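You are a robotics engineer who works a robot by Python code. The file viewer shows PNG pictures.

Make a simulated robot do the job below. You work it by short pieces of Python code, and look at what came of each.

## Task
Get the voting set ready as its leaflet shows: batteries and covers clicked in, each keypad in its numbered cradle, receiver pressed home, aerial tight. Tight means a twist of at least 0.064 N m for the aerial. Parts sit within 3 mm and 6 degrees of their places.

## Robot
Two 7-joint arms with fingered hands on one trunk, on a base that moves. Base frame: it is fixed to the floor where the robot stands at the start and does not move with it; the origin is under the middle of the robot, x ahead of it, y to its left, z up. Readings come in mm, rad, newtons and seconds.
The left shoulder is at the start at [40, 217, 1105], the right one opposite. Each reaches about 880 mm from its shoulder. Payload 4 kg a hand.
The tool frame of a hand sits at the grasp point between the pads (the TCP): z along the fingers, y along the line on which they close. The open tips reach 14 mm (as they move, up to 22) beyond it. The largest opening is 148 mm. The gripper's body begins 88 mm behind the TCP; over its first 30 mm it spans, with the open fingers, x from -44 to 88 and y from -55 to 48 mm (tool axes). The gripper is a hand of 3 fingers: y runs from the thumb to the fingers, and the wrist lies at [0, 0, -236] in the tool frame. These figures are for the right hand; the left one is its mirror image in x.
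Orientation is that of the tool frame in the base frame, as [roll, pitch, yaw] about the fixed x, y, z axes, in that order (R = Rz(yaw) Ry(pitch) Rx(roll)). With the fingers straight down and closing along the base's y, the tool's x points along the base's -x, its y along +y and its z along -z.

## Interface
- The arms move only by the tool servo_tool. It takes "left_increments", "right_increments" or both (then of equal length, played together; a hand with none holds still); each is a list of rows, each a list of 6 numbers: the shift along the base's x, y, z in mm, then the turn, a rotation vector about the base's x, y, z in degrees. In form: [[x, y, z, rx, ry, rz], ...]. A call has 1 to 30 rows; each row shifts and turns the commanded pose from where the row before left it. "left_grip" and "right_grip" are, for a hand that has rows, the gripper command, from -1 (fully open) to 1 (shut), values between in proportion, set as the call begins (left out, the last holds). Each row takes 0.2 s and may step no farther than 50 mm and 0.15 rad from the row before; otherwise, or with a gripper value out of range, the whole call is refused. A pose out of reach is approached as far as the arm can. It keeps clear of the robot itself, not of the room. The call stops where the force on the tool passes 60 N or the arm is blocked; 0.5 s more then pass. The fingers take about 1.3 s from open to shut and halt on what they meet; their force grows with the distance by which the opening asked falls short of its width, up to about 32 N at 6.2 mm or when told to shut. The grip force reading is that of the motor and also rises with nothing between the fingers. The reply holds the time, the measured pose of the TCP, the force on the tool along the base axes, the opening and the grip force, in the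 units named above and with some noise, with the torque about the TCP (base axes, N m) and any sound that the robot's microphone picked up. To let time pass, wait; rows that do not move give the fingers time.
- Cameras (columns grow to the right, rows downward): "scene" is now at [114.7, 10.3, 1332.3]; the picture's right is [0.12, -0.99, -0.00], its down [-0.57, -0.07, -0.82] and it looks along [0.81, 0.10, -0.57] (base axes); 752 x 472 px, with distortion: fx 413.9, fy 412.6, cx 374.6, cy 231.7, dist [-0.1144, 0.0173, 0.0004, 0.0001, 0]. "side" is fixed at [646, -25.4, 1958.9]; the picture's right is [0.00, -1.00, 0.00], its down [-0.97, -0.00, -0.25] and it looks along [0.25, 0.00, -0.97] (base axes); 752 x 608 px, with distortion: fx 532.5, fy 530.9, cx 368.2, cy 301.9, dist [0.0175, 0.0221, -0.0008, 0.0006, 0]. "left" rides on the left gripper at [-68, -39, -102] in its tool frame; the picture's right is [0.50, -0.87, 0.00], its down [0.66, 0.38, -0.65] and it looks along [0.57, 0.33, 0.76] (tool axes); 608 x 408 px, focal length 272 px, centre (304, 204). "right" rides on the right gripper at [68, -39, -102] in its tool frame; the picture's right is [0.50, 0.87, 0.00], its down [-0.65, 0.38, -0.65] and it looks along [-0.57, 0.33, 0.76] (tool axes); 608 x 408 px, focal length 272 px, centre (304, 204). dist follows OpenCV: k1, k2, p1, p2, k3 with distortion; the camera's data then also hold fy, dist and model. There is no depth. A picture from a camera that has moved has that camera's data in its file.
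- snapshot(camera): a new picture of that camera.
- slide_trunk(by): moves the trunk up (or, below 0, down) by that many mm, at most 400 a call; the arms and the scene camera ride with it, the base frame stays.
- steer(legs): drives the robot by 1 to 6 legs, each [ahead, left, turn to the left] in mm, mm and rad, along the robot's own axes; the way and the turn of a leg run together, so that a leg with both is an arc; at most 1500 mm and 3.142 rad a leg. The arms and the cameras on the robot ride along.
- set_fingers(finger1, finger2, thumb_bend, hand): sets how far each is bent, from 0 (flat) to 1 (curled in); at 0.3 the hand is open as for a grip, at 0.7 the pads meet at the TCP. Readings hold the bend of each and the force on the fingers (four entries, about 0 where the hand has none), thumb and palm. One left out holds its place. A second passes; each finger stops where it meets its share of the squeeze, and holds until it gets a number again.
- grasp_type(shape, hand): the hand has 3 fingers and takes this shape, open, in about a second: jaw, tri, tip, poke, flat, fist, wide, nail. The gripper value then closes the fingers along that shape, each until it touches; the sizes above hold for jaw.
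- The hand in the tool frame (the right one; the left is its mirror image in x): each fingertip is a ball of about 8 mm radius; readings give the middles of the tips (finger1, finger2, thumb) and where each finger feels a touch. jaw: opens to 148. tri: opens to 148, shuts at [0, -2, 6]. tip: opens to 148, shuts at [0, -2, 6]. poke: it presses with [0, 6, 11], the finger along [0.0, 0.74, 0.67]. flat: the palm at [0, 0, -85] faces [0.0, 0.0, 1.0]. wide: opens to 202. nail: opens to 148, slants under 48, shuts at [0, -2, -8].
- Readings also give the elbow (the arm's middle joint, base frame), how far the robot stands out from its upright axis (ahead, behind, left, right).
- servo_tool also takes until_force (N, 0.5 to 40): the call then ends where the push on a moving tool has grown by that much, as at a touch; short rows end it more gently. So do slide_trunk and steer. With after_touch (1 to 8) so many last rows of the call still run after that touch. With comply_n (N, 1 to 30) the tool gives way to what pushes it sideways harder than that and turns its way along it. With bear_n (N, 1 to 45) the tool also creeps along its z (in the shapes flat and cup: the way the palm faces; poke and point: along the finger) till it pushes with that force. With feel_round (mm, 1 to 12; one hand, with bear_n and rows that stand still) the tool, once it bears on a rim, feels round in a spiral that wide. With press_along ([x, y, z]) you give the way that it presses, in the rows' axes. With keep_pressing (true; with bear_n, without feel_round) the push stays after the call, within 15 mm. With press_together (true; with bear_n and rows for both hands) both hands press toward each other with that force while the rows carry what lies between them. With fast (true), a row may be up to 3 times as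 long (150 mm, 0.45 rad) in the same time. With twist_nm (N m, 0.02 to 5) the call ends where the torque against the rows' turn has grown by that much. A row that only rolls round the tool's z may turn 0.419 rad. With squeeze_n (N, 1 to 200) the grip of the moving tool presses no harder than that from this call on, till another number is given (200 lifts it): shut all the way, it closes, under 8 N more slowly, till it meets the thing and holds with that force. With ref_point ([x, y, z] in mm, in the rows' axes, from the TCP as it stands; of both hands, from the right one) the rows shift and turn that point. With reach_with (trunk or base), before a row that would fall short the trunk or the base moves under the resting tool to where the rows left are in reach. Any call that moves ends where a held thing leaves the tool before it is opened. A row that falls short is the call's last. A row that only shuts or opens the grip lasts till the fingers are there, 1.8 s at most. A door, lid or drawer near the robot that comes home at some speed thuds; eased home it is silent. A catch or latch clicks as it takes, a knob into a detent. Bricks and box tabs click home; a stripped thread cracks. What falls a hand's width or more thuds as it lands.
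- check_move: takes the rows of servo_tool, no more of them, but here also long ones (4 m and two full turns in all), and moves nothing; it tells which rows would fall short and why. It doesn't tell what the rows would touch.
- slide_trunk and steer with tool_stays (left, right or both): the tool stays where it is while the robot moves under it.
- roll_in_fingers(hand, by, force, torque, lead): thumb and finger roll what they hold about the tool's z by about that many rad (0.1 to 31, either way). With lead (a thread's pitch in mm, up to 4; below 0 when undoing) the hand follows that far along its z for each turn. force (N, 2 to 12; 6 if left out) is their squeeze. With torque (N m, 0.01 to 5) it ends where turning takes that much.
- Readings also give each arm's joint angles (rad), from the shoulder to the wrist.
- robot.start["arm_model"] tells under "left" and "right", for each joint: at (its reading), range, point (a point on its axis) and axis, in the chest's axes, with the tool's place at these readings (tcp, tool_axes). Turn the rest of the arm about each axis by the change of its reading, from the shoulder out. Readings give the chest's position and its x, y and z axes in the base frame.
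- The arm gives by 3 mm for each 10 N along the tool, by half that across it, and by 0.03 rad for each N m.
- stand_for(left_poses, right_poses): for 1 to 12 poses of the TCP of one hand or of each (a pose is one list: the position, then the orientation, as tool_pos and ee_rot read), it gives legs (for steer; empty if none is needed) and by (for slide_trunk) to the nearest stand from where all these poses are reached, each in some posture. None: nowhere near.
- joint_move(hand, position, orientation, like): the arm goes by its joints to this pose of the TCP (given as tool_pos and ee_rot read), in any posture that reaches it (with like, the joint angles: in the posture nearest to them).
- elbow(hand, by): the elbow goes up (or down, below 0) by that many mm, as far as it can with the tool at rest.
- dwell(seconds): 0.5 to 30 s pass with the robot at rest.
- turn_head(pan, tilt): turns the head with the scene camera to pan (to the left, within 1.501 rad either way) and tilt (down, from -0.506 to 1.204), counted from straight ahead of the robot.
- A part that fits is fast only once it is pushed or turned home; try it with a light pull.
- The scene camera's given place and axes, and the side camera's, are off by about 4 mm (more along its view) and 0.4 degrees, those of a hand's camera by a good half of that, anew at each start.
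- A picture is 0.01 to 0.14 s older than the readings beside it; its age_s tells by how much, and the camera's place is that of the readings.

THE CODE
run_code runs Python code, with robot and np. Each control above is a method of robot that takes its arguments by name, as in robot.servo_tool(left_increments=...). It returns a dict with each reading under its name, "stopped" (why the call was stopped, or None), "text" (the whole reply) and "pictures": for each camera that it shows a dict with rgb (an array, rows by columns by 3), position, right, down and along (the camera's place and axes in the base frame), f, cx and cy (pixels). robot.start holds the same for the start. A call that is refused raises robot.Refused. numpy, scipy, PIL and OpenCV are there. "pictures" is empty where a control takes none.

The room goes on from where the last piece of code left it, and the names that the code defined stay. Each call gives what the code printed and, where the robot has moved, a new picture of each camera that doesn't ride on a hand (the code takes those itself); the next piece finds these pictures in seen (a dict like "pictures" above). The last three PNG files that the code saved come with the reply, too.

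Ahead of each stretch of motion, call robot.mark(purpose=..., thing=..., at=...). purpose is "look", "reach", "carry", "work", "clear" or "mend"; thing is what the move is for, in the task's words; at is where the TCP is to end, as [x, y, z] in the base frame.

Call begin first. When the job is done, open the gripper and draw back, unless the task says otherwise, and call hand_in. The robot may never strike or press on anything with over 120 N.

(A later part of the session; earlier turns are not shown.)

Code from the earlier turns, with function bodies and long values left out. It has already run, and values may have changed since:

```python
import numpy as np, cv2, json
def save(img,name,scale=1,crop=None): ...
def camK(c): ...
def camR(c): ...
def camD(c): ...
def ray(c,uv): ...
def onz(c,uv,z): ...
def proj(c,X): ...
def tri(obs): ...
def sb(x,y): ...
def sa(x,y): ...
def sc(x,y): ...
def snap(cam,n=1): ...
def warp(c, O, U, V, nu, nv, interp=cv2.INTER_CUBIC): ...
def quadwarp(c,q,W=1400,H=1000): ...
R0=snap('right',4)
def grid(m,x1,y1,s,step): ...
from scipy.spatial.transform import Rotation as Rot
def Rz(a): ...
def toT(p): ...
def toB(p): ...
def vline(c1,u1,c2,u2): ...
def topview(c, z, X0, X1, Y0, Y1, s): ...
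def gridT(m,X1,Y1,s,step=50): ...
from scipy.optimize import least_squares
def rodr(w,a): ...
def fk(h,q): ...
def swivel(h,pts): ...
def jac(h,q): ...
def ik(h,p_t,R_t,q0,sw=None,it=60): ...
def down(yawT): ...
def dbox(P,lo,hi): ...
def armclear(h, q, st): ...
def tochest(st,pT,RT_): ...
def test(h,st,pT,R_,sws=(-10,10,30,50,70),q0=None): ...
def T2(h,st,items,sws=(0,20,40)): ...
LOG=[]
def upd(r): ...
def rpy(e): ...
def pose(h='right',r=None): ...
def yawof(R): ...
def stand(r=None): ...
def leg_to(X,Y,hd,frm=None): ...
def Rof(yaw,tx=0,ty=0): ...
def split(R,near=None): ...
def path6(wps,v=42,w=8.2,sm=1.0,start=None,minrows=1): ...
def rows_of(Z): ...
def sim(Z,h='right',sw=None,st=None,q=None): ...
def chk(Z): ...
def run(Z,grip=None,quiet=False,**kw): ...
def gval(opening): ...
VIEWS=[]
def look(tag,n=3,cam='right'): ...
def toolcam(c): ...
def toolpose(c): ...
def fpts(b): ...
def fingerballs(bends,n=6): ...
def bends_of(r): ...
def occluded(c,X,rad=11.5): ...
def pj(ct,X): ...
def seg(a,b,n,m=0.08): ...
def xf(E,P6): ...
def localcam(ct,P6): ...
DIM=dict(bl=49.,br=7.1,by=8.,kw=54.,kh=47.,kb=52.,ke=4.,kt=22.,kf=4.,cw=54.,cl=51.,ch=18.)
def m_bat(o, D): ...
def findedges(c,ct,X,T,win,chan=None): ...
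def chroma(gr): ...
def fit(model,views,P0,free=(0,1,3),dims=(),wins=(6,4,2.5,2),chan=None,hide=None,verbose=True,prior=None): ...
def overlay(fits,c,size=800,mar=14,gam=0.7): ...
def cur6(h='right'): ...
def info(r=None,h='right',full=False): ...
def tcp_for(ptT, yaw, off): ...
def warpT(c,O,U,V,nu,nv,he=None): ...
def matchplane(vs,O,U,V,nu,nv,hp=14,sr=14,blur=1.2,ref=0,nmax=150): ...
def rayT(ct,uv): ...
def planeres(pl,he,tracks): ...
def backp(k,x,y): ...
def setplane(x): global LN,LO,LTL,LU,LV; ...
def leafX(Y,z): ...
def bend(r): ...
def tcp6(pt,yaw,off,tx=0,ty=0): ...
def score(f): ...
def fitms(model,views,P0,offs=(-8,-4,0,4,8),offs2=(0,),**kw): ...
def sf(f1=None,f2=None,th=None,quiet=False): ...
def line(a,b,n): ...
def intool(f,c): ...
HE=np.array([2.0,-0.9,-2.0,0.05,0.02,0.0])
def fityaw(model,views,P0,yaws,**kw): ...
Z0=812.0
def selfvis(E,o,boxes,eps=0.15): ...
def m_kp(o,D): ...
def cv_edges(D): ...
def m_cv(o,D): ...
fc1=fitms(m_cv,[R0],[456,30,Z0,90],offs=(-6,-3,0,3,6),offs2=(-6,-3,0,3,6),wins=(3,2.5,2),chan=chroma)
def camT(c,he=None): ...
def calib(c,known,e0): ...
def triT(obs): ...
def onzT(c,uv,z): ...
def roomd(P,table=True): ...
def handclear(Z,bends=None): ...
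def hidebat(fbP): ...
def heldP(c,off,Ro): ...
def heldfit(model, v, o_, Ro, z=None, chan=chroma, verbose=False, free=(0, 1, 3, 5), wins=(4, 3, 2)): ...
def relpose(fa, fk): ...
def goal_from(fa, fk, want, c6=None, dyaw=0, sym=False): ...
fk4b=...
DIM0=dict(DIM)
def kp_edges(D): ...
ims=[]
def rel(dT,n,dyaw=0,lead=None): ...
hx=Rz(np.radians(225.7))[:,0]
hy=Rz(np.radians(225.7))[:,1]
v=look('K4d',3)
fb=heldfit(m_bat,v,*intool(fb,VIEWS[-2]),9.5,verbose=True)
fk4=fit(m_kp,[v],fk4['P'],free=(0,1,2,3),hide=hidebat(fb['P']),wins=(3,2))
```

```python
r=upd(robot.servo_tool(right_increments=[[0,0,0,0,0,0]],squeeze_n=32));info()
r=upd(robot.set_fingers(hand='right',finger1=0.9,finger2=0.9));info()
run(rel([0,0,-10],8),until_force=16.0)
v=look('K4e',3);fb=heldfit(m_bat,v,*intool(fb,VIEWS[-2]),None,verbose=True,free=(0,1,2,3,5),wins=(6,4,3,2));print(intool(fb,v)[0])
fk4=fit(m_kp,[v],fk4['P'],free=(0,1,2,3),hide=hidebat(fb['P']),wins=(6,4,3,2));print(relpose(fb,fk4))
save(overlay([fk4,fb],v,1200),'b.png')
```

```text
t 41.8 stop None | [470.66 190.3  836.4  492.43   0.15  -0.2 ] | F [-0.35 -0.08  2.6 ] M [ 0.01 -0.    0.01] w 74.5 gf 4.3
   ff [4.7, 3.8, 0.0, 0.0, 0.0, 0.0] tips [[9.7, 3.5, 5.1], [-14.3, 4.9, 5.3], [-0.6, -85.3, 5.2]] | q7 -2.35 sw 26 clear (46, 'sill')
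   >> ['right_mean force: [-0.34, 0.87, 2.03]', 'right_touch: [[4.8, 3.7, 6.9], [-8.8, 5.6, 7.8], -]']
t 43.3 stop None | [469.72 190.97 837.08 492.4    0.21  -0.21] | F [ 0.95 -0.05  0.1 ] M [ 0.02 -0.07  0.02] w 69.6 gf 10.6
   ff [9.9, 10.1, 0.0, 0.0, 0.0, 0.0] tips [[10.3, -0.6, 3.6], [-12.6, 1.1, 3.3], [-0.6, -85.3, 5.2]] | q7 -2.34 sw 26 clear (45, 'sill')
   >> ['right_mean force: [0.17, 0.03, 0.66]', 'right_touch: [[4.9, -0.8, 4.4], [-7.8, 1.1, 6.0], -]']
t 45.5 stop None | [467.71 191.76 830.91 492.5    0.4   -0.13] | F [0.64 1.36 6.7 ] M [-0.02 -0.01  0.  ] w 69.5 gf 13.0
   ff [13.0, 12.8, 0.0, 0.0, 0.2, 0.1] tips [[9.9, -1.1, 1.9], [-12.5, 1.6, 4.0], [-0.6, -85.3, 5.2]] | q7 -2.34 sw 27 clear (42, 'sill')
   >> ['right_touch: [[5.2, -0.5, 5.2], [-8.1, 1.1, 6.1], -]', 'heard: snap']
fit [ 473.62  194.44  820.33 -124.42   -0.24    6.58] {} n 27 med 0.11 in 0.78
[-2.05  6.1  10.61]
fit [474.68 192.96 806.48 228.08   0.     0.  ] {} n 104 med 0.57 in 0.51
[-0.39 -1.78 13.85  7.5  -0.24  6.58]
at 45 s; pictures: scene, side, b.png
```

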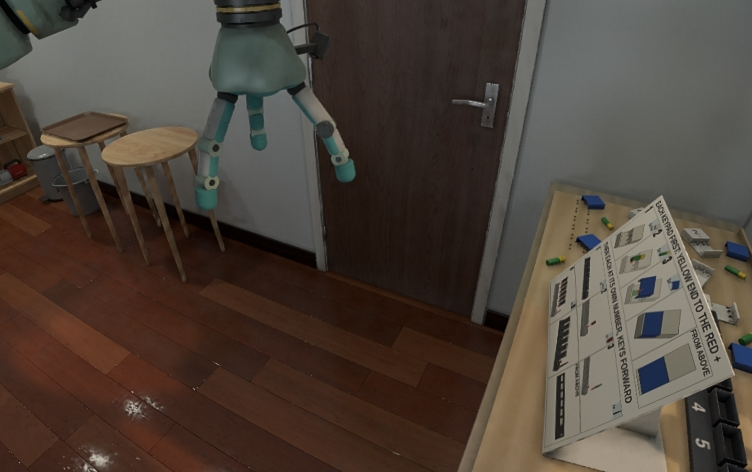

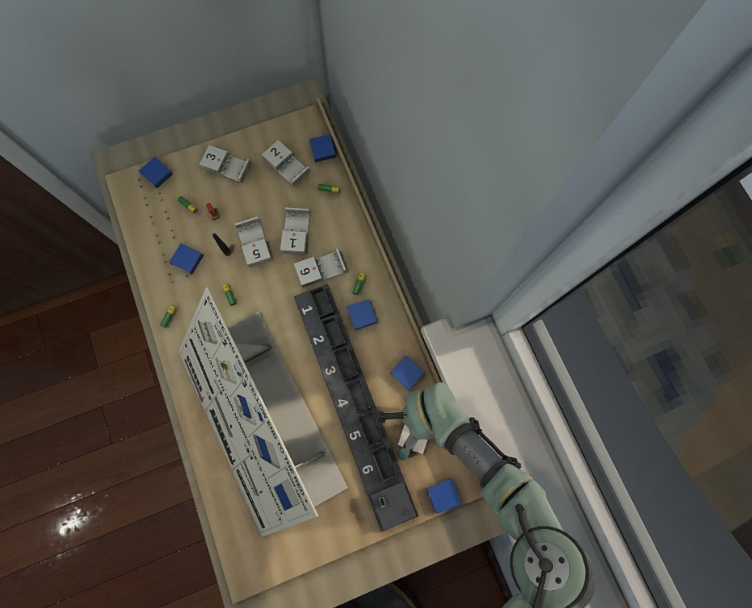

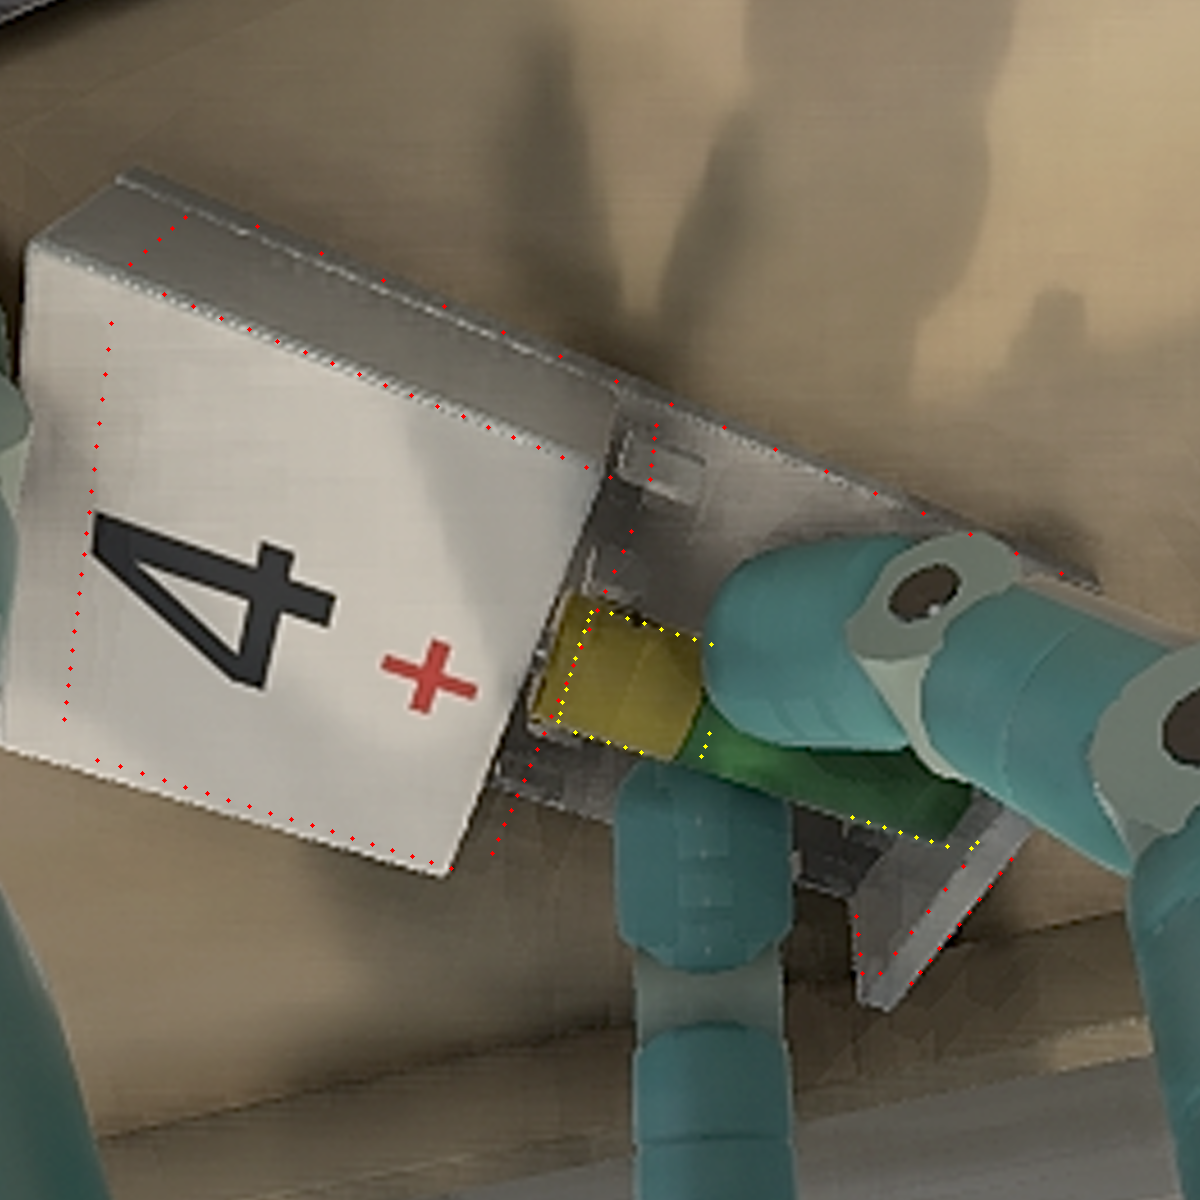

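```python
c1v=[c for c in VIEWS if c['tag'] in('K4a','K4b','K4c','K4d')]
fc1=fit(m_cv,c1v+[R0],fc1['P'],dims=('cw','cl','ch'),chan=chroma)
robot.mark(purpose='clear',thing='battery',at=toB([468,191,870]).tolist())
run(rel([0,0,4.5],2))
sf(24,24)
def tiltaway(dirdeg,ang):
    # lean the top of the hand toward direction dirdeg (table frame) by ang
    a=np.radians(dirdeg);return -ang*np.sin(a),ang*np.cos(a)
yc=fc1['P'][3]+270;tx,ty=tiltaway(yc-90,12);print(Rof(yc,tx,ty)[:,2])
g=tcp6([*fc1['P'][:2],Z0+10.5+32],yc,[0,19.6,6],tx,ty);print(g)
c6=cur6()
Z=path6([[*c6[:2],880,c6[3]],[445,150,915,460,tx*.3,ty*.3],[440,70,905,385,tx*.8,ty*.8],g]);sim(Z);handclear(Z,[bend(47)]*3);chk(Z)
```

```text
fit [450.8   28.73 812.    89.98   0.     0.  ] {'cw': 53.34, 'cl': 51.61, 'ch': 15.37} n 227 med 0.44 in 0.64
t 46.1 stop None | [466.1  190.54 832.56 492.52   0.15  -0.24] | F [0.83 0.21 1.1 ] M [ 0.02 -0.02  0.01] w 69.5 gf 11.3
   ff [11.2, 11.2, 0.0, 0.1, 0.0, 0.0] tips [[9.2, -1.2, 1.4], [-12.5, 1.6, 4.0], [-0.6, -85.3, 5.2]] | q7 -2.33 sw 27 clear (43, 'sill')
   >> ['right_touch: [[5.5, -1.1, 5.3], [-8.3, 1.4, 5.7], -]']
t 47.4 stop None | [465.27 190.82 831.51 492.38   0.43  -0.06] | F [-0.67  0.48  1.2 ] M [0.07 0.02 0.03] w 84.5 gf 1.1
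   ff [2.1, 0.0, 0.0, 0.0, 0.1, 0.0] tips [[20.4, 13.8, 6.8], [-21.9, 11.9, 6.4], [-0.6, -85.3, 5.2]] | q7 -2.34 sw 27 clear (45, 'sill')
   >> ['right_mean force: [-0.25, -0.13, 1.07]', 'right_touch: [[19.6, 10.6, 15.1], -, -]']
[ 0.    0.21 -0.98]
[450.8   46.66 864.44 359.98  12.    -0.  ]
  sim sw=None: rows 21 maxerr 0.0 minclear 30 window @row 18; end q [ 1.93  1.87 -2.27  2.1  -2.37  1.37  0.3 ] sw 9 q7 range -2.34..0.30
  fingers clear (np.float64(0.4), 'sill', 1)
  check: every row is in reach
right fingertips at the last pose, as now bent (base frame): [[551.0, -190.0, 855.0], [537.0, -152.0, 856.0], [633.0, -138.0, 877.0]]
at 48 s; pictures: scene, side
```

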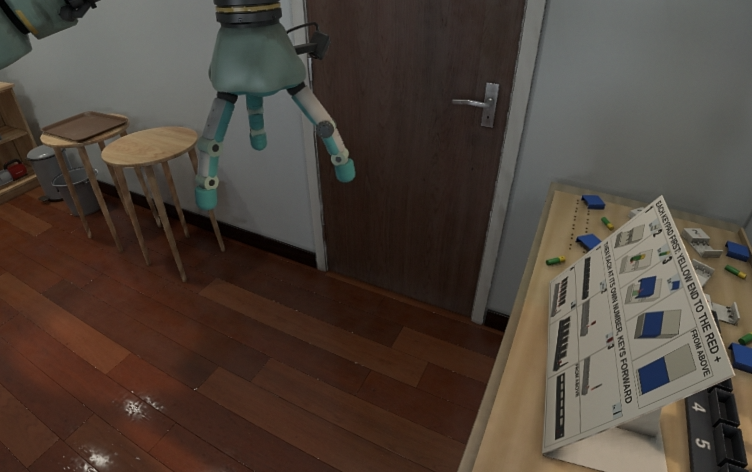

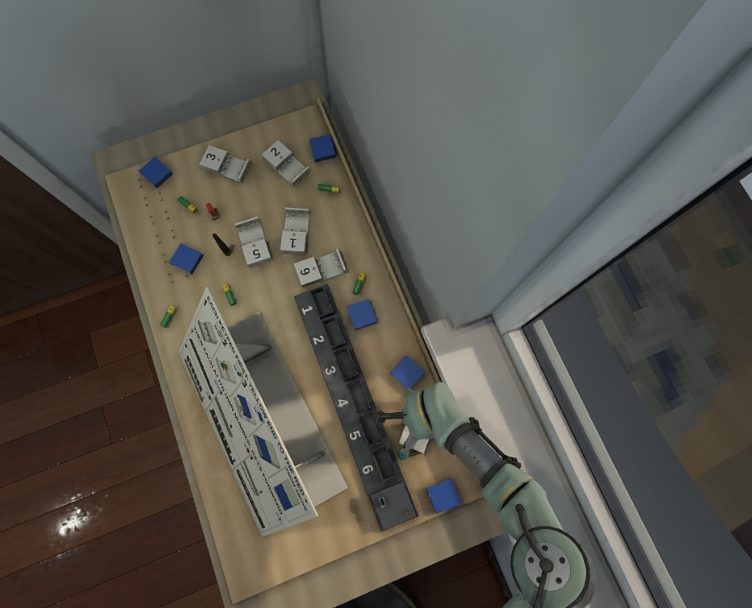

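```python
v=look('K4f',3)
c6=cur6();run(path6([[c6[0]-2,c6[1]-2,868,c6[3]]],v=18,sm=0.5))
v=look('K4g',4);save(v['rgb'],'a.png',4,(140,30,440,260))
for l in LOG[-9:]:print(l['time'],toT(l['right_tool_pos']),l['robot x, y, heading'],l['chest position'],l['chest axes'][2])
robot.mark(purpose='reach',thing='cover',at=toB([451,47,828]).tolist())
Z=path6([[445,150,910,460,tx*.3,ty*.3],[442,70,900,385,tx*.8,ty*.8],g]);sim(Z);handclear(Z,[bend(47)]*3)
run(Z,grip=gval(78))
v=look('C1a',4);fc1=fit(m_cv,[v],fc1['P'],dims=('cw','cl','ch'),chan=chroma)
save(v['rgb'],'b.png',2);save(overlay(fc1,v,900),'c.png')
```

```text
t 48.8 stop None | [464.9  188.51 868.33 492.42  -0.27  -0.4 ] | F [ 0.13 -0.48  0.3 ] M [0.   0.01 0.04] w 84.4 gf 0.0
   ff [0.0, 0.1, 0.1, 0.1, 0.0, 0.1] tips [[21.4, 11.4, 6.4], [-21.3, 12.8, 5.6], [-0.6, -85.3, 5.2]] | q7 -2.36 sw 22 clear (73, 'sill')
36.6 [469.36 191.83 854.3 ] [-10.8, 55.0, 0.719] [-4.8, 57.6, 1218.1] [0.004, 0.0014, 1.0]
39.1 [469.18 188.35 839.3 ] [-10.8, 55.0, 0.719] [-4.8, 57.7, 1218.1] [0.004, 0.0015, 1.0]
41.4 [469.23 189.84 837.3 ] [-10.8, 55.0, 0.719] [-5.5, 58.4, 1216.3] [0.0039, 0.0015, 1.0]
41.8 [469.72 190.29 836.7 ] [-10.8, 54.9, 0.719] [-5.8, 58.6, 1216.4] [0.0037, 0.0017, 1.0]
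43.3 [470.   190.71 837.  ] [-10.8, 55.0, 0.719] [-5.3, 58.3, 1216.3] [0.0041, 0.0014, 1.0]
45.5 [467.88 191.33 829.4 ] [-10.8, 55.0, 0.719] [-5.3, 58.0, 1217.3] [0.0032, 0.0016, 1.0]
46.1 [467.66 191.31 829.9 ] [-10.8, 55.0, 0.719] [-5.2, 58.7, 1216.7] [0.0038, 0.0014, 1.0]
47.4 [466.96 190.09 832.  ] [-10.8, 55.0, 0.719] [-5.5, 59.2, 1216.8] [0.0036, 0.0018, 1.0]
48.8 [467.06 188.97 868.7 ] [-10.8, 54.9, 0.719] [-5.1, 58.8, 1216.7] [0.0039, 0.0014, 1.0]
  sim sw=None: rows 19 maxerr 0.0 minclear 29 window @row 16; end q [ 1.9   1.86 -2.25  2.1  -2.36  1.36  0.31] sw 10 q7 range -2.34..0.31
  fingers clear (np.float64(4.3), 'sill', 0)
t 52.9 stop None | [451.58  48.02 863.96 359.98  12.05   0.01] | F [ 0.39  0.17 -0.2 ] M [ 0.03 -0.03  0.01] w 77.1 gf 0.1
   ff [0.0, 0.0, 0.0, 0.0, 0.1, 0.0] tips [[39.8, 22.7, 5.9], [-40.1, 22.9, 5.3], [-0.3, -46.9, 5.6]] | q7 0.34 sw 11 clear (28, 'window')
fit [450.87  30.46 812.    89.41   0.     0.  ] {'cw': 53.16, 'cl': 50.6, 'ch': 17.25} n 80 med 0.13 in 1.00
at 53 s; pictures: scene, side, a.png, b.png, c.png
```

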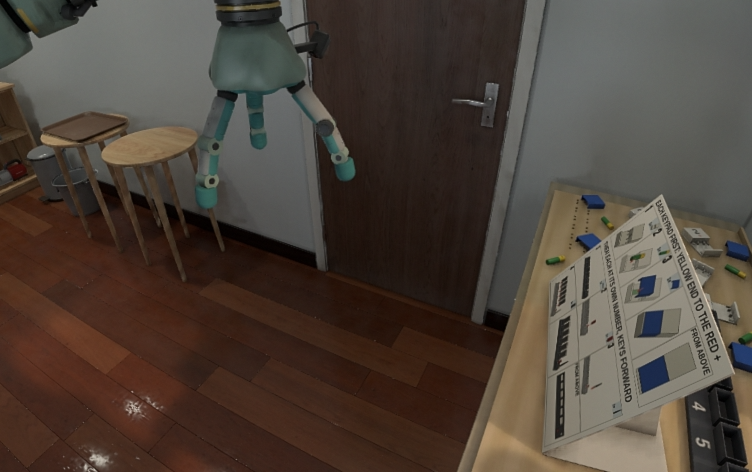

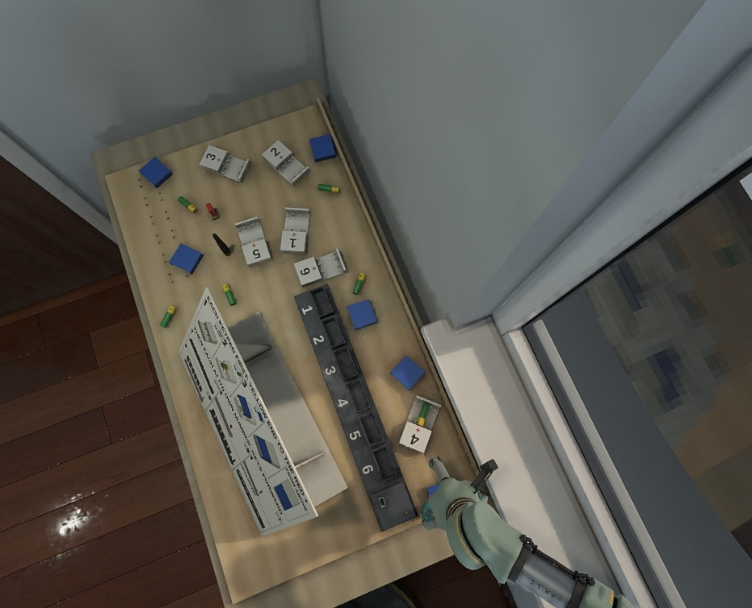

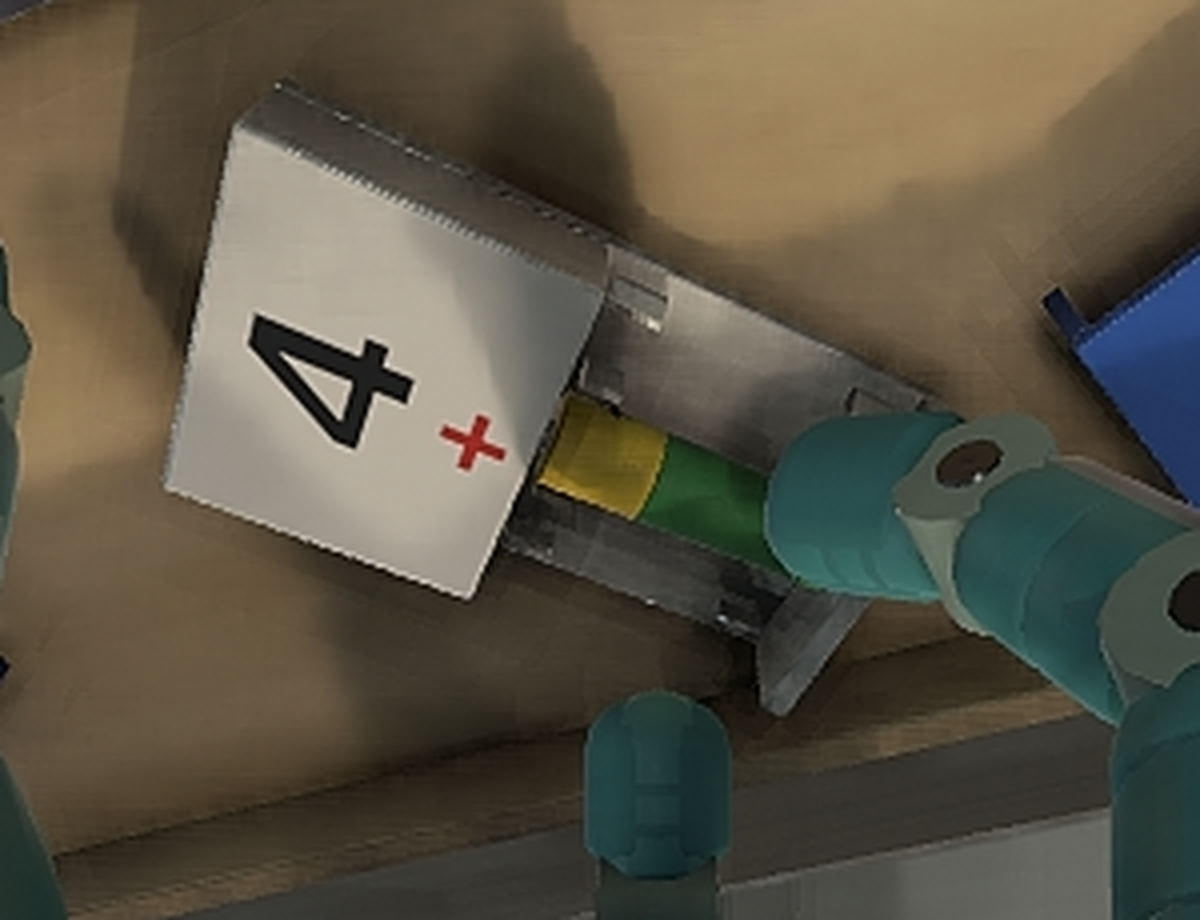

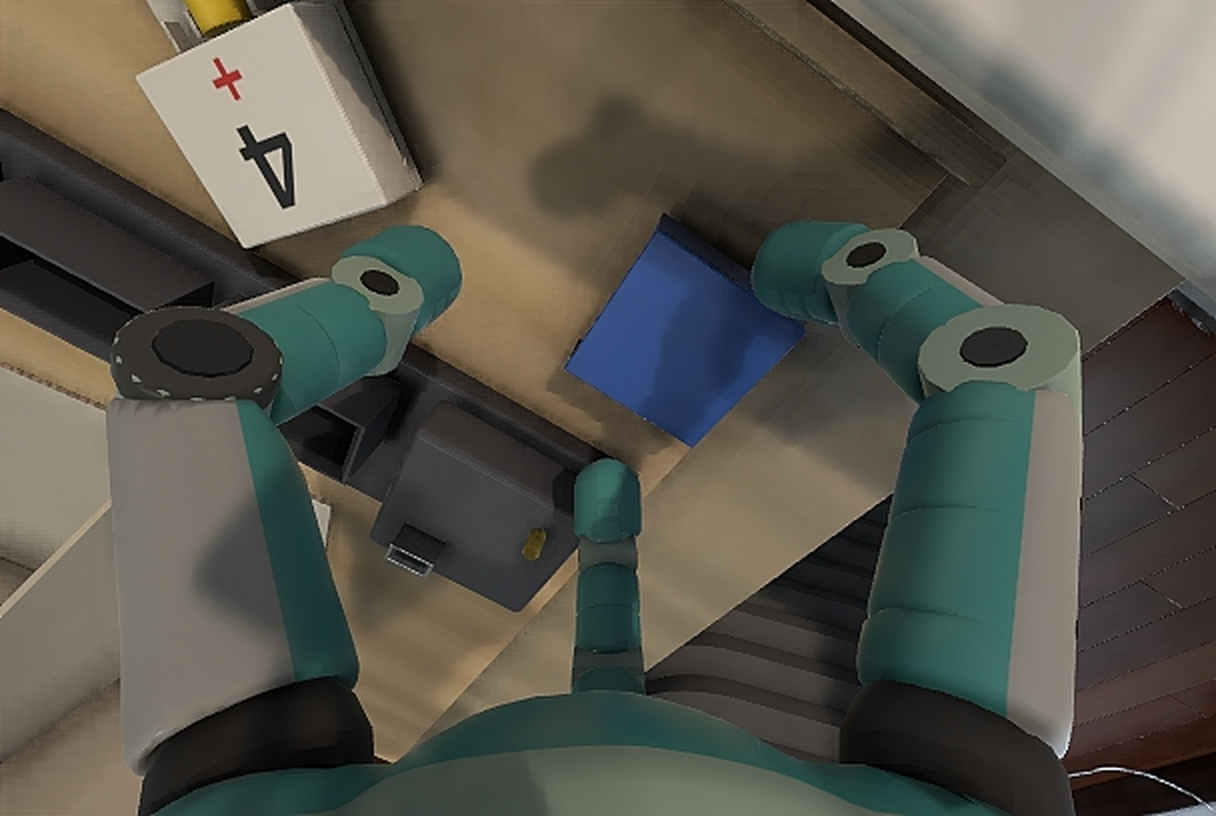

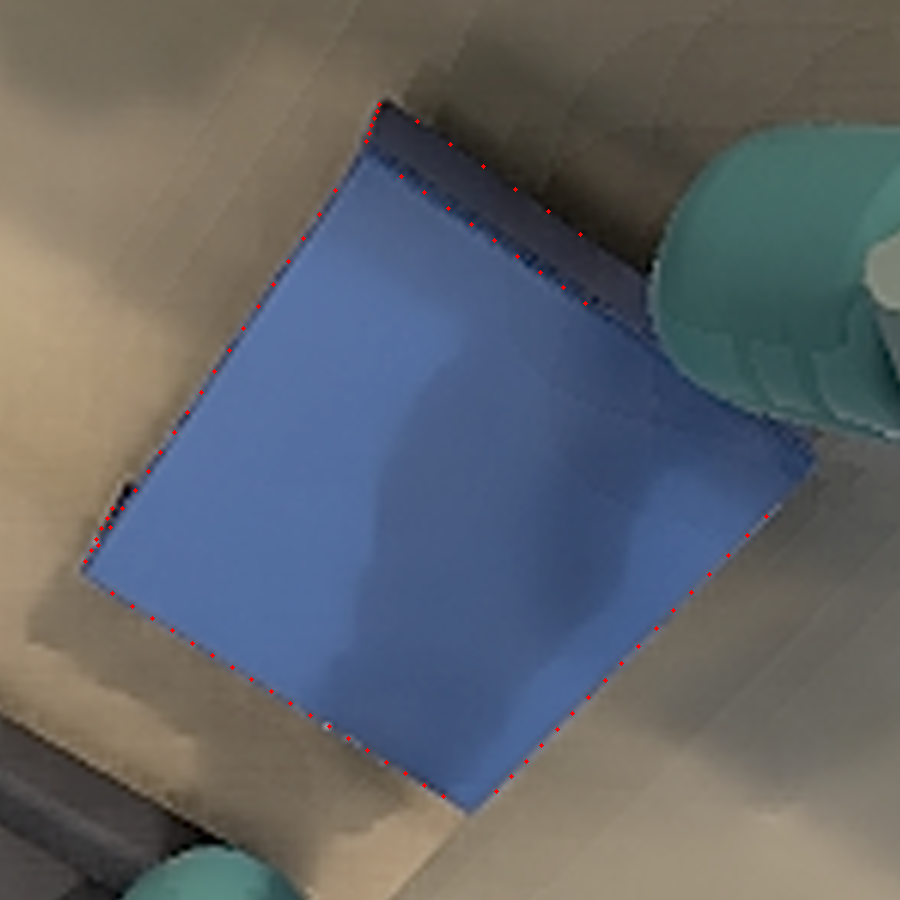

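```python
EX,EY,EZ=np.eye(3)
def redge(a,b,n1,n2,c,o,n,m=0.08,a0=None,crease=False):
    # rounded edge: silhouette line (or crease) as seen from o
    E=seg(a,b,n,m);X=E[:,:3];d=E[0,3:];n1=np.array(n1,float);n2=np.array(n2,float)
    ref=np.array(a if a0 is None else a0,float);v1=(o-ref)@n1>0;v2=(o-ref)@n2>0
    if not(v1 or v2):return None
    if v1 and v2:
        if not crease:return None
        E[:,:3]=X-c*(n1+n2)*0.293;return E
    mm=np.cross(d,o-X[0]);mm/=np.linalg.norm(mm);mm*=np.sign(mm@(n1+n2));E[:,:3]=X-c*(n1+n2)+c*mm;return E
def build(spec,o,D):
    L,B=spec(D);L0,B0=spec(DIM0);out=[]
    for e,e0 in zip(L,L0):
        if e[0]=='flat':E=seg(*e[1:]);E0=seg(*e0[1:])
        else:
            a,b,n1,n2,c,n,m=e[:7];E=redge(a,b,n1,n2,c,o,n,m,e0[0],len(e)>7)
            if E is None:continue
            E0=seg(e0[0],e0[1],n,m)
        out.append(E[selfvis(E0,o,B0,0.3)])
    return np.vstack(out)
def kp_spec(D,covered=False):
    w=D['kw']/2;b=D['kb']/2;h=b+D['kh'];e=-b-D['ke'];t=D['kt'];f_=D['kf'];c=D['kc'];z0=D['kz'];L=[]
    L+=[([h,-w,t],[h,w,t],EX,EZ,c,20,.06),([e,-w,t],[e,w,t],-EX,EZ,c,20,.06),([h,-w,z0],[h,w,z0],EX,-EZ,c,10,.1),([e,-w,z0],[e,w,z0],-EX,-EZ,c,10,.1)]
    if not covered:L+=[([b,-w,t],[b,w,t],-EX,EZ,c,20,.06),([-b,-w,t],[-b,w,t],EX,EZ,c,14,.06)]
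    for s_ in(-1,1):
        y=s_*w;n=s_*EY
        L+=[([b,y,t],[h,y,t],n,EZ,c,18,.06),([e,y,z0],[h,y,z0],n,-EZ,c,20,.04),([h,y,f_],[h,y,t],n,EX,c,6,.12),([e,y,f_],[e,y,t],n,-EX,c,6,.12)]
        if not covered:L+=[([b,y,f_],[b,y,t],n,-EX,c,5,.15),([-b,y,f_],[-b,y,t],n,EX,c,5,.15),([-b,y,f_],[b,y,f_],n,EZ,c,8,.25)]
        else:L+=[([-b,y,t],[b,y,t],n,EZ,c*.6,16,.06)]
    px,pl,pw=b+D['px'],D['pl'],D['pw']
    for s_ in(-1,1):
        for u_ in(-1,1):L+=[('flat',[px+u_*2,s_*pw,t],[px+u_*(pl-.8),s_*pw,t],2,0),('flat',[px+s_*pw,u_*2,t],[px+s_*pw,u_*(pl-.8),t],2,0)]
        L+=[('flat',[px+s_*pl,-.2,t],[px+s_*pl,.2,t],2,0),('flat',[px-.2,s_*pl,t],[px+.2,s_*pl,t],2,0)]
    B=[([e,-w,z0],[h,w,t])] if covered else [([b,-w,z0],[h,w,t]),([e,-w,z0],[-b,w,t]),([e,-w,z0],[h,w,f_])]
    return L,B
def cv_spec(D):
    w=D['cw']/2;l=D['cl']/2;h=D['ch'];c=D['cc'];k=D['ck'];L=[]
    for s_ in(-1,1):
        L+=[([-l,s_*w,h],[l,s_*w,h],s_*EY,EZ,c,18,.06),([s_*l,-w,h],[s_*l,w,h],s_*EX,EZ,c,18,.06),([-l,s_*w,0],[l,s_*w,0],s_*EY,-EZ,c,16,.06),([s_*l,-w+k,h-k],[s_*l,w-k,h-k],s_*EX,-EZ,c,14,.1)]
        for u_ in(-1,1):L+=[([u_*l,s_*w,0],[u_*l,s_*w,h],u_*EX,s_*EY,c,6,.15),([u_*l,s_*(w-k),0],[u_*l,s_*(w-k),h-k],u_*EX,-s_*EY,c,4,.2)]
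    return L,[([-l,-w,h-k],[l,w,h]),([-l,-w,0],[l,-w+k,h]),([-l,w-k,0],[l,w,h])]
DIM.update(kw=53.6,kh=47,kb=51,ke=4.6,kt=21.7,kf=4.4,kc=0.8,kz=0.5,px=8.3,pl=4.55,pw=0.95,cw=53.3,cl=50.6,ch=17.3,cc=0.5,ck=2.2);DIM0=dict(DIM)
m_kp=lambda o,D:build(kp_spec,o,D)
m_kpc=lambda o,D:build(lambda D:kp_spec(D,True),o,D)
m_cv=lambda o,D:build(cv_spec,o,D)
def tag(t): return [c for c in VIEWS if c['tag']==t][-1]
def hideheld(c,ct,X):
    return hidebat(heldP(c,[-0.7,6.6,9.5],np.array([[-.06,-1,0],[-1,.06,0],[0,0,-1.]])))(c,ct,X)
BAI=[]  # object name, model, view, observations, seed pose
def addobs(name,model,c,P,chan=None,hide=None,ms=True):
    kw=dict(chan=chan,hide=hide)
    f=fitms(model,[c],P,offs=(-3,0,3),offs2=(-3,0,3),wins=(4,3,2),**kw) if ms else fit(model,[c],P,**kw)
    f=fit(model,[c],f['P'],free=(0,1,2,3),wins=(2,1.5),verbose=False,**kw);BAI.append((name,model,c,f['obs'][0],f['P'].copy()));return f
fs=[]
for t_ in('K4a','K4b','K4c'):fs.append(addobs('K4',m_kp,tag(t_),[474.6,195.6,Z0,225.7],hide=hideheld))
addobs('K4',m_kp,R0,[474.6,195.6,Z0,225.7])
for t_ in('K4f','K4g','C1a'):fs.append(addobs('K4n',m_kp,tag(t_),[473,188,Z0,229]))
addobs('C1',m_cv,R0,[450.8,29,Z0,89.7],chroma);fs.append(addobs('C1',m_cv,tag('C1a'),[450.8,30,Z0,89.7],chroma))
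for t_ in('K4a','K4b','K4c','K4g'):fs.append(addobs('C2',m_cv,tag(t_),[475,283,Z0,25],chroma))
save(np.vstack([np.hstack([overlay(f,f['views'][0],450) for f in fs[i:i+4]]+[np.zeros((450,450,3),np.uint8)]*(4-len(fs[i:i+4]))) for i in range(0,len(fs),4)]),'a.png')
```

```text
fit [475.61 194.96 812.   225.23   0.     0.  ] {} n 120 med 0.22 in 0.88
fit [474.12 195.39 812.   225.13   0.     0.  ] {} n 119 med 0.42 in 0.68
fit [474.89 193.06 812.   224.74   0.     0.  ] {} n 125 med 0.3 in 0.78
fit [473.19 196.09 812.   226.83   0.     0.  ] {} n 142 med 0.48 in 0.63
fit [471.72 191.41 812.   227.3    0.     0.  ] {} n 123 med 0.75 in 0.49
fit [472.83 191.39 812.   227.13   0.     0.  ] {} n 135 med 0.22 in 0.83
fit [473.23 192.19 812.   227.24   0.     0.  ] {} n 97 med 0.18 in 0.88
fit [450.3   28.21 812.    88.96   0.     0.  ] {} n 82 med 0.2 in 0.96
fit [450.77  30.31 812.    89.2    0.     0.  ] {} n 67 med 0.1 in 1.00
fit [476.16 283.82 812.    26.73   0.     0.  ] {} n 80 med 0.16 in 0.88
fit [474.55 283.2  812.    26.41   0.     0.  ] {} n 75 med 0.26 in 0.97
fit [475.76 284.15 812.    26.71   0.     0.  ] {} n 76 med 0.12 in 0.95
fit [473.88 284.15 812.    26.84   0.     0.  ] {} n 71 med 0.25 in 0.85
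at 53 s; pictures: a.png
```

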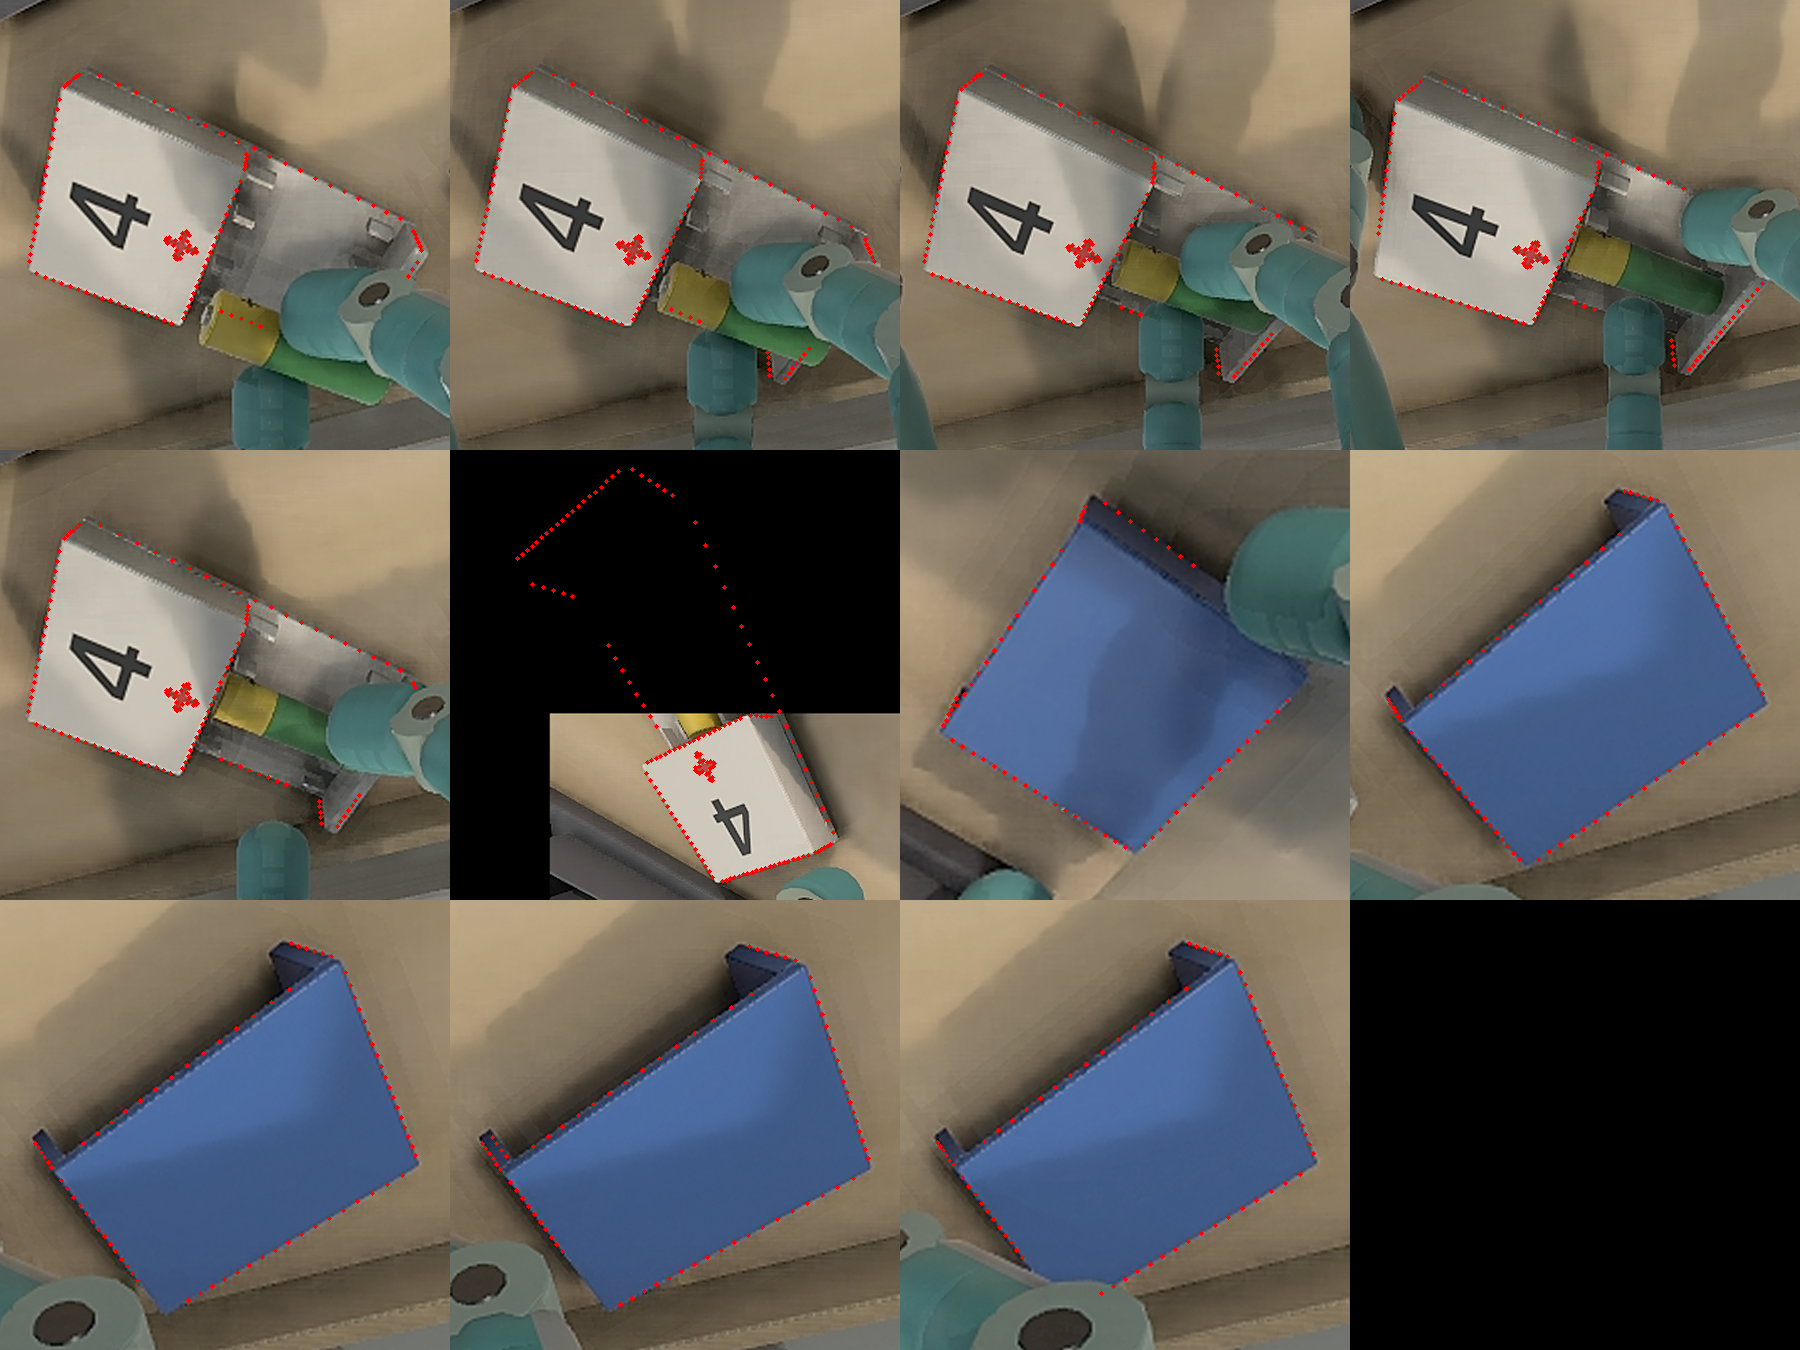

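```python
_kp0=kp_spec
def kp_spec(D,covered=False):
    L,B=_kp0(D,covered);out=[]
    for e in L:
        if e[0]!='flat':
            if e[3][2]<0:continue
            if e[3][2]>0 and e[0][2]>15:e=e+('crease',)
        out.append(e)
    return out,B
def BA(dims,fixHE=False,extra=None):
    global HE
    names=sorted({b[0] for b in BAI});vs=[];[vs.append(b[2]) for b in BAI if not any(b[2] is q for q in vs)]
    P0={n:np.mean([b[4] for b in BAI if b[0]==n],0) for n in names};zr={n:(Z0+7 if n[0]=='B' else Z0) for n in names}
    def unpack(x):
        he=x[:6];D=dict(DIM);D.update(zip(dims,x[6:6+len(dims)]));i=6+len(dims);Ps={}
        for n in names:Ps[n]=np.r_[x[i:i+2],zr[n],x[i+2],0,0];i+=3
        return he,D,Ps,x[i:].reshape(-1,6)
    x0=np.r_[HE,[DIM[k] for k in dims],np.concatenate([P0[n][[0,1,3]] for n in names]),np.zeros(6*len(vs))]
    def res(x,parts=False):
        he,D,Ps,dv=unpack(x);cts=[]
        for c,d in zip(vs,dv):
            ct=camT(c,he);ct['position']=ct['position']+d[:3];ct['right'],ct['down'],ct['along']=camR(ct)@Rot.from_rotvec(np.radians(d[3:])).as_matrix().T;cts.append(ct)
        rr=[]
        for n,mo,c,(o,m,nn,ok,w),_ in BAI:
            ct=cts[[c is q for q in vs].index(True)];e=(((pj(ct,xf(mo(o,D),Ps[n])[0])-m)*nn).sum(1))[ok];rr.append(e if parts else np.sign(e)*np.sqrt(np.log1p((e/0.4)**2))*w[ok]*0.5)
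        if parts:return rr
        return np.concatenate(rr+[(dv/[.6,.6,.6,.08,.08,.08]).ravel(),(he-HEP)/HES,(x[6:6+len(dims)]-x0[6:6+len(dims)])/1.0])
    s=least_squares(res,x0,max_nfev=25);he,D,Ps,dv=unpack(s.x);sd=np.sqrt(np.diag(np.linalg.inv(s.jac.T@s.jac)))
    print('HE',he,sd[:6]);print({k:(round(float(D[k]),2),round(float(e),2)) for k,e in zip(dims,sd[6:])});print({n:Ps[n][[0,1,3]] for n in names});print('view noise',dv.std(0),'med',[round(float(np.median(np.abs(r_))),2) for r_ in res(s.x,True)])
    HE=he.copy();DIM.update({k:float(D[k]) for k in dims});return Ps
HEP=np.array([1.8,-0.8,-1.0,0.05,0.02,0]);HES=np.array([.7,.7,2,.15,.15,.15])
SEED=[('K4',m_kp,'K4a',[474.6,195.6,Z0,225.7],None,hideheld),('K4',m_kp,'K4b',[474.0,195.6,Z0,225.7],None,hideheld),('K4c',m_kp,'K4c',[474.4,194.3,Z0,225.7],None,hideheld)]
SEED+=[('K4n',m_kp,t_,[472.6,191.6,Z0,227.6],None,None) for t_ in('K4f','K4g','C1a')]+[('C1',m_cv,'C1a',[450.8,30.3,Z0,89.3],chroma,None)]+[('C2',m_cv,t_,[475,283.8,Z0,26.7],chroma,None) for t_ in('K4a','K4b','K4c','K4g')]
SEED+=[('B1',m_bat,t_,[10.7,252.4,Z0+7,99.3],chroma,None) for t_ in('a0','B1a')]+[('B1b',m_bat,t_,[51,173.6,Z0+7,99.3],chroma,None) for t_ in('B1c','B1d')]+[('B1c',m_bat,t_,[29.7,175.7,Z0+7,101.1],chroma,None) for t_ in('B1g','B1h')]
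def reobs():
    BAI.clear()
    for n,mo,t_,P,ch,hd in SEED:
        c=tag(t_);f=fit(mo,[c],P,chan=ch,hide=hd,wins=(4,3),verbose=False);f=fit(mo,[c],f['P'],free=(0,1,2,3),wins=(2,1.5),verbose=False,chan=ch,hide=hd);BAI.append((n,mo,c,f['obs'][0],f['P'].copy()))
import time;t0=time.time()
DM=('kw','kh','kb','ke','kt','kf','kc','px','pl','pw','cw','cl','ch','cc','ck','bl','br','by')
for it in range(2):reobs();Ps=BA(DM);DIM0=dict(DIM)
print(time.time()-t0)
```

```text
HE [ 1.62 -0.82 -1.85  0.02 -0.05  0.04] [0.5  0.44 0.76 0.09 0.09 0.14]
{'kw': (54.55, 0.33), 'kh': (47.05, 0.24), 'kb': (51.0, 0.31), 'ke': (5.85, 0.24), 'kt': (22.36, 0.56), 'kf': (4.83, 0.6), 'kc': (2.23, 0.33), 'px': (8.59, 0.08), 'pl': (4.53, 0.07), 'pw': (0.92, 0.05), 'cw': (53.29, 0.37), 'cl': (50.6, 0.37), 'ch': (17.17, 0.75), 'cc': (0.5, 0.45), 'ck': (2.23, 0.31), 'bl': (48.66, 0.29), 'br': (7.0, 0.06), 'by': (8.22, 0.11)}
{'B1': array([ 10.48, 252.11,  99.52]), 'B1b': array([ 50.85, 174.1 ,  99.28]), 'B1c': array([ 29.4 , 175.79, 101.21]), 'C1': array([450.37,  30.14,  89.16]), 'C2': array([475.16, 283.28,  26.62]), 'K4': array([474.19, 195.37, 225.5 ]), 'K4c': array([473.85, 193.13, 224.82]), 'K4n': array([473.51, 191.57, 227.14])}
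view noise [0.58 0.17 0.37 0.01 0.03 0.02] med [0.2, 0.19, 0.16, 0.19, 0.13, 0.13, 0.1, 0.07, 0.07, 0.08, 0.1, 0.08, 0.09, 0.11, 0.12, 0.11, 0.17]
HE [ 1.62 -0.82 -2.08  0.03 -0.05  0.03] [0.5  0.44 0.76 0.09 0.09 0.14]
{'kw': (54.84, 0.32), 'kh': (47.14, 0.24), 'kb': (50.84, 0.31), 'ke': (6.12, 0.23), 'kt': (22.7, 0.56), 'kf': (5.19, 0.6), 'kc': (2.66, 0.32), 'px': (8.66, 0.08), 'pl': (4.51, 0.07), 'pw': (0.91, 0.05), 'cw': (53.42, 0.36), 'cl': (50.7, 0.37), 'ch': (17.11, 0.75), 'cc': (0.5, 0.45), 'ck': (2.26, 0.31), 'bl': (48.69, 0.29), 'br': (7.02, 0.06), 'by': (8.22, 0.11)}
{'B1': array([ 10.47, 252.1 ,  99.55]), 'B1b': array([ 50.77, 174.05,  99.29]), 'B1c': array([ 29.33, 175.74, 101.26]), 'C1': array([450.23,  30.06,  89.17]), 'C2': array([475.33, 283.42,  26.61]), 'K4': array([474.17, 195.3 , 225.47]), 'K4c': array([473.81, 193.11, 224.78]), 'K4n': array([473.46, 191.56, 227.15])}
view noise [0.58 0.17 0.37 0.01 0.03 0.03] med [0.18, 0.15, 0.16, 0.16, 0.15, 0.13, 0.1, 0.07, 0.07, 0.09, 0.09, 0.08, 0.09, 0.11, 0.12, 0.12, 0.18]
515.7339971065521
at 53 s; pictures: none, as the robot has not moved
```

```python
DIM.update(kw=53.8,kh=46.9,kb=51.1,ke=5.3,kt=22.0,kf=4.7,kc=1.3,px=8.45);DIM0=dict(DIM)
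for t_ in('K4a','K4b'):fit(m_kp,[tag(t_)],[474.4,195.4,Z0,225.6],free=(0,1,2,3),hide=hideheld,wins=(3,2))
for t_ in('K4f','K4g','C1a'):fit(m_kp,[tag(t_)],[473.2,191.6,Z0,227.2],free=(0,1,2,3),wins=(3,2))
v=tag('C1a');fc1=fit(m_cv,[v],[450.5,30.2,Z0,89.2],chan=chroma,wins=(3,2))
yc=fc1['P'][3]+270;tx,ty=tiltaway(yc-90,12)
g=tcp6([*fc1['P'][:2],Z0+11.5],yc,[0,19.0,6],tx,ty);print(g)
Z=path6([g],v=12,sm=0.6);sim(Z);handclear(Z)
run(Z,squeeze_n=32)
v=look('C1b',3);fc1=fit(m_cv,[v],fc1['P'],chan=chroma);print(intool(fc1,v)[0])
r=upd(robot.set_fingers(hand='right',finger1=0.9,finger2=0.9));info()
v=look('C1c',3);fc=fitms(m_cv,[v],fc1['P'],offs=(0,4,8),chan=chroma);fc=fit(m_cv,[v],fc['P'],free=(0,1,2,3,4,5),chan=chroma,wins=(3,2));print(intool(fc,v))
save(overlay(fc,v,900,30),'c.png')
```

```text
fit [475.54 195.17 812.6  225.48   0.     0.  ] {} n 122 med 0.2 in 0.88
fit [474.22 195.42 811.97 225.46   0.     0.  ] {} n 120 med 0.18 in 0.88
fit [472.1  191.27 811.62 227.14   0.     0.  ] {} n 143 med 0.19 in 0.81
fit [472.5  191.86 813.38 227.22   0.     0.  ] {} n 139 med 0.18 in 0.88
fit [473.06 191.8  812.3  227.18   0.     0.  ] {} n 106 med 0.15 in 0.89
fit [450.01  30.1  812.    89.17   0.     0.  ] {} n 67 med 0.1 in 1.00
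[450.26  47.44 833.32 359.17  12.    -0.17]
  sim sw=None: rows 4 maxerr 0.0 minclear 28 window @row 0; end q [ 1.81  1.8  -2.3   2.06 -2.36  1.19  0.45] sw 18 q7 range 0.35..0.45
  fingers clear (np.float64(20.9), 'sill', 2)
t 54.1 stop None | [450.99  45.92 833.12 359.12  11.87  -0.17] | F [ 1.32 -0.74  0.4 ] M [0.   0.01 0.04] w 77.1 gf 0.2
   ff [0.0, 0.1, 0.0, 0.0, 0.0, 0.1] tips [[39.8, 22.7, 5.9], [-40.1, 22.9, 5.3], [-0.3, -46.9, 5.6]] | q7 0.48 sw 20 clear (30, 'window')
fit [450.36  29.31 812.    89.22   0.     0.  ] {} n 73 med 0.13 in 0.97
[-0.37 20.61 17.25]
t 55.0 stop None | [450.75  45.95 832.81 359.19  11.87  -0.16] | F [ 0.91 -0.14  1.1 ] M [0.   0.03 0.03] w 52.8 gf 15.5
   ff [15.2, 15.2, 0.0, 0.1, 0.0, 0.0] tips [[31.4, 12.5, 5.9], [-31.7, 12.4, 5.7], [-0.3, -46.9, 5.6]] | q7 0.48 sw 20 clear (30, 'window')
   >> ['right_mean force: [-0.05, -0.04, 0.24]', 'right_touch: [[27.0, 11.8, 5.9], [-26.6, 12.9, 6.2], -]']
fit [449.64  36.1  812.    89.4    0.     0.  ] {} n 55 med 0.14 in 0.82
fit [451.19  37.87 815.28  89.36  -0.11  -5.75] {} n 65 med 0.11 in 1.00
(array([ 0.56, 11.5 , 15.5 ]), array([[-0.  , -1.  , -0.  ],
       [-0.99,  0.  , -0.11],
       [ 0.11,  0.  , -0.99]]))
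at 55 s; pictures: scene, side, c.png
```

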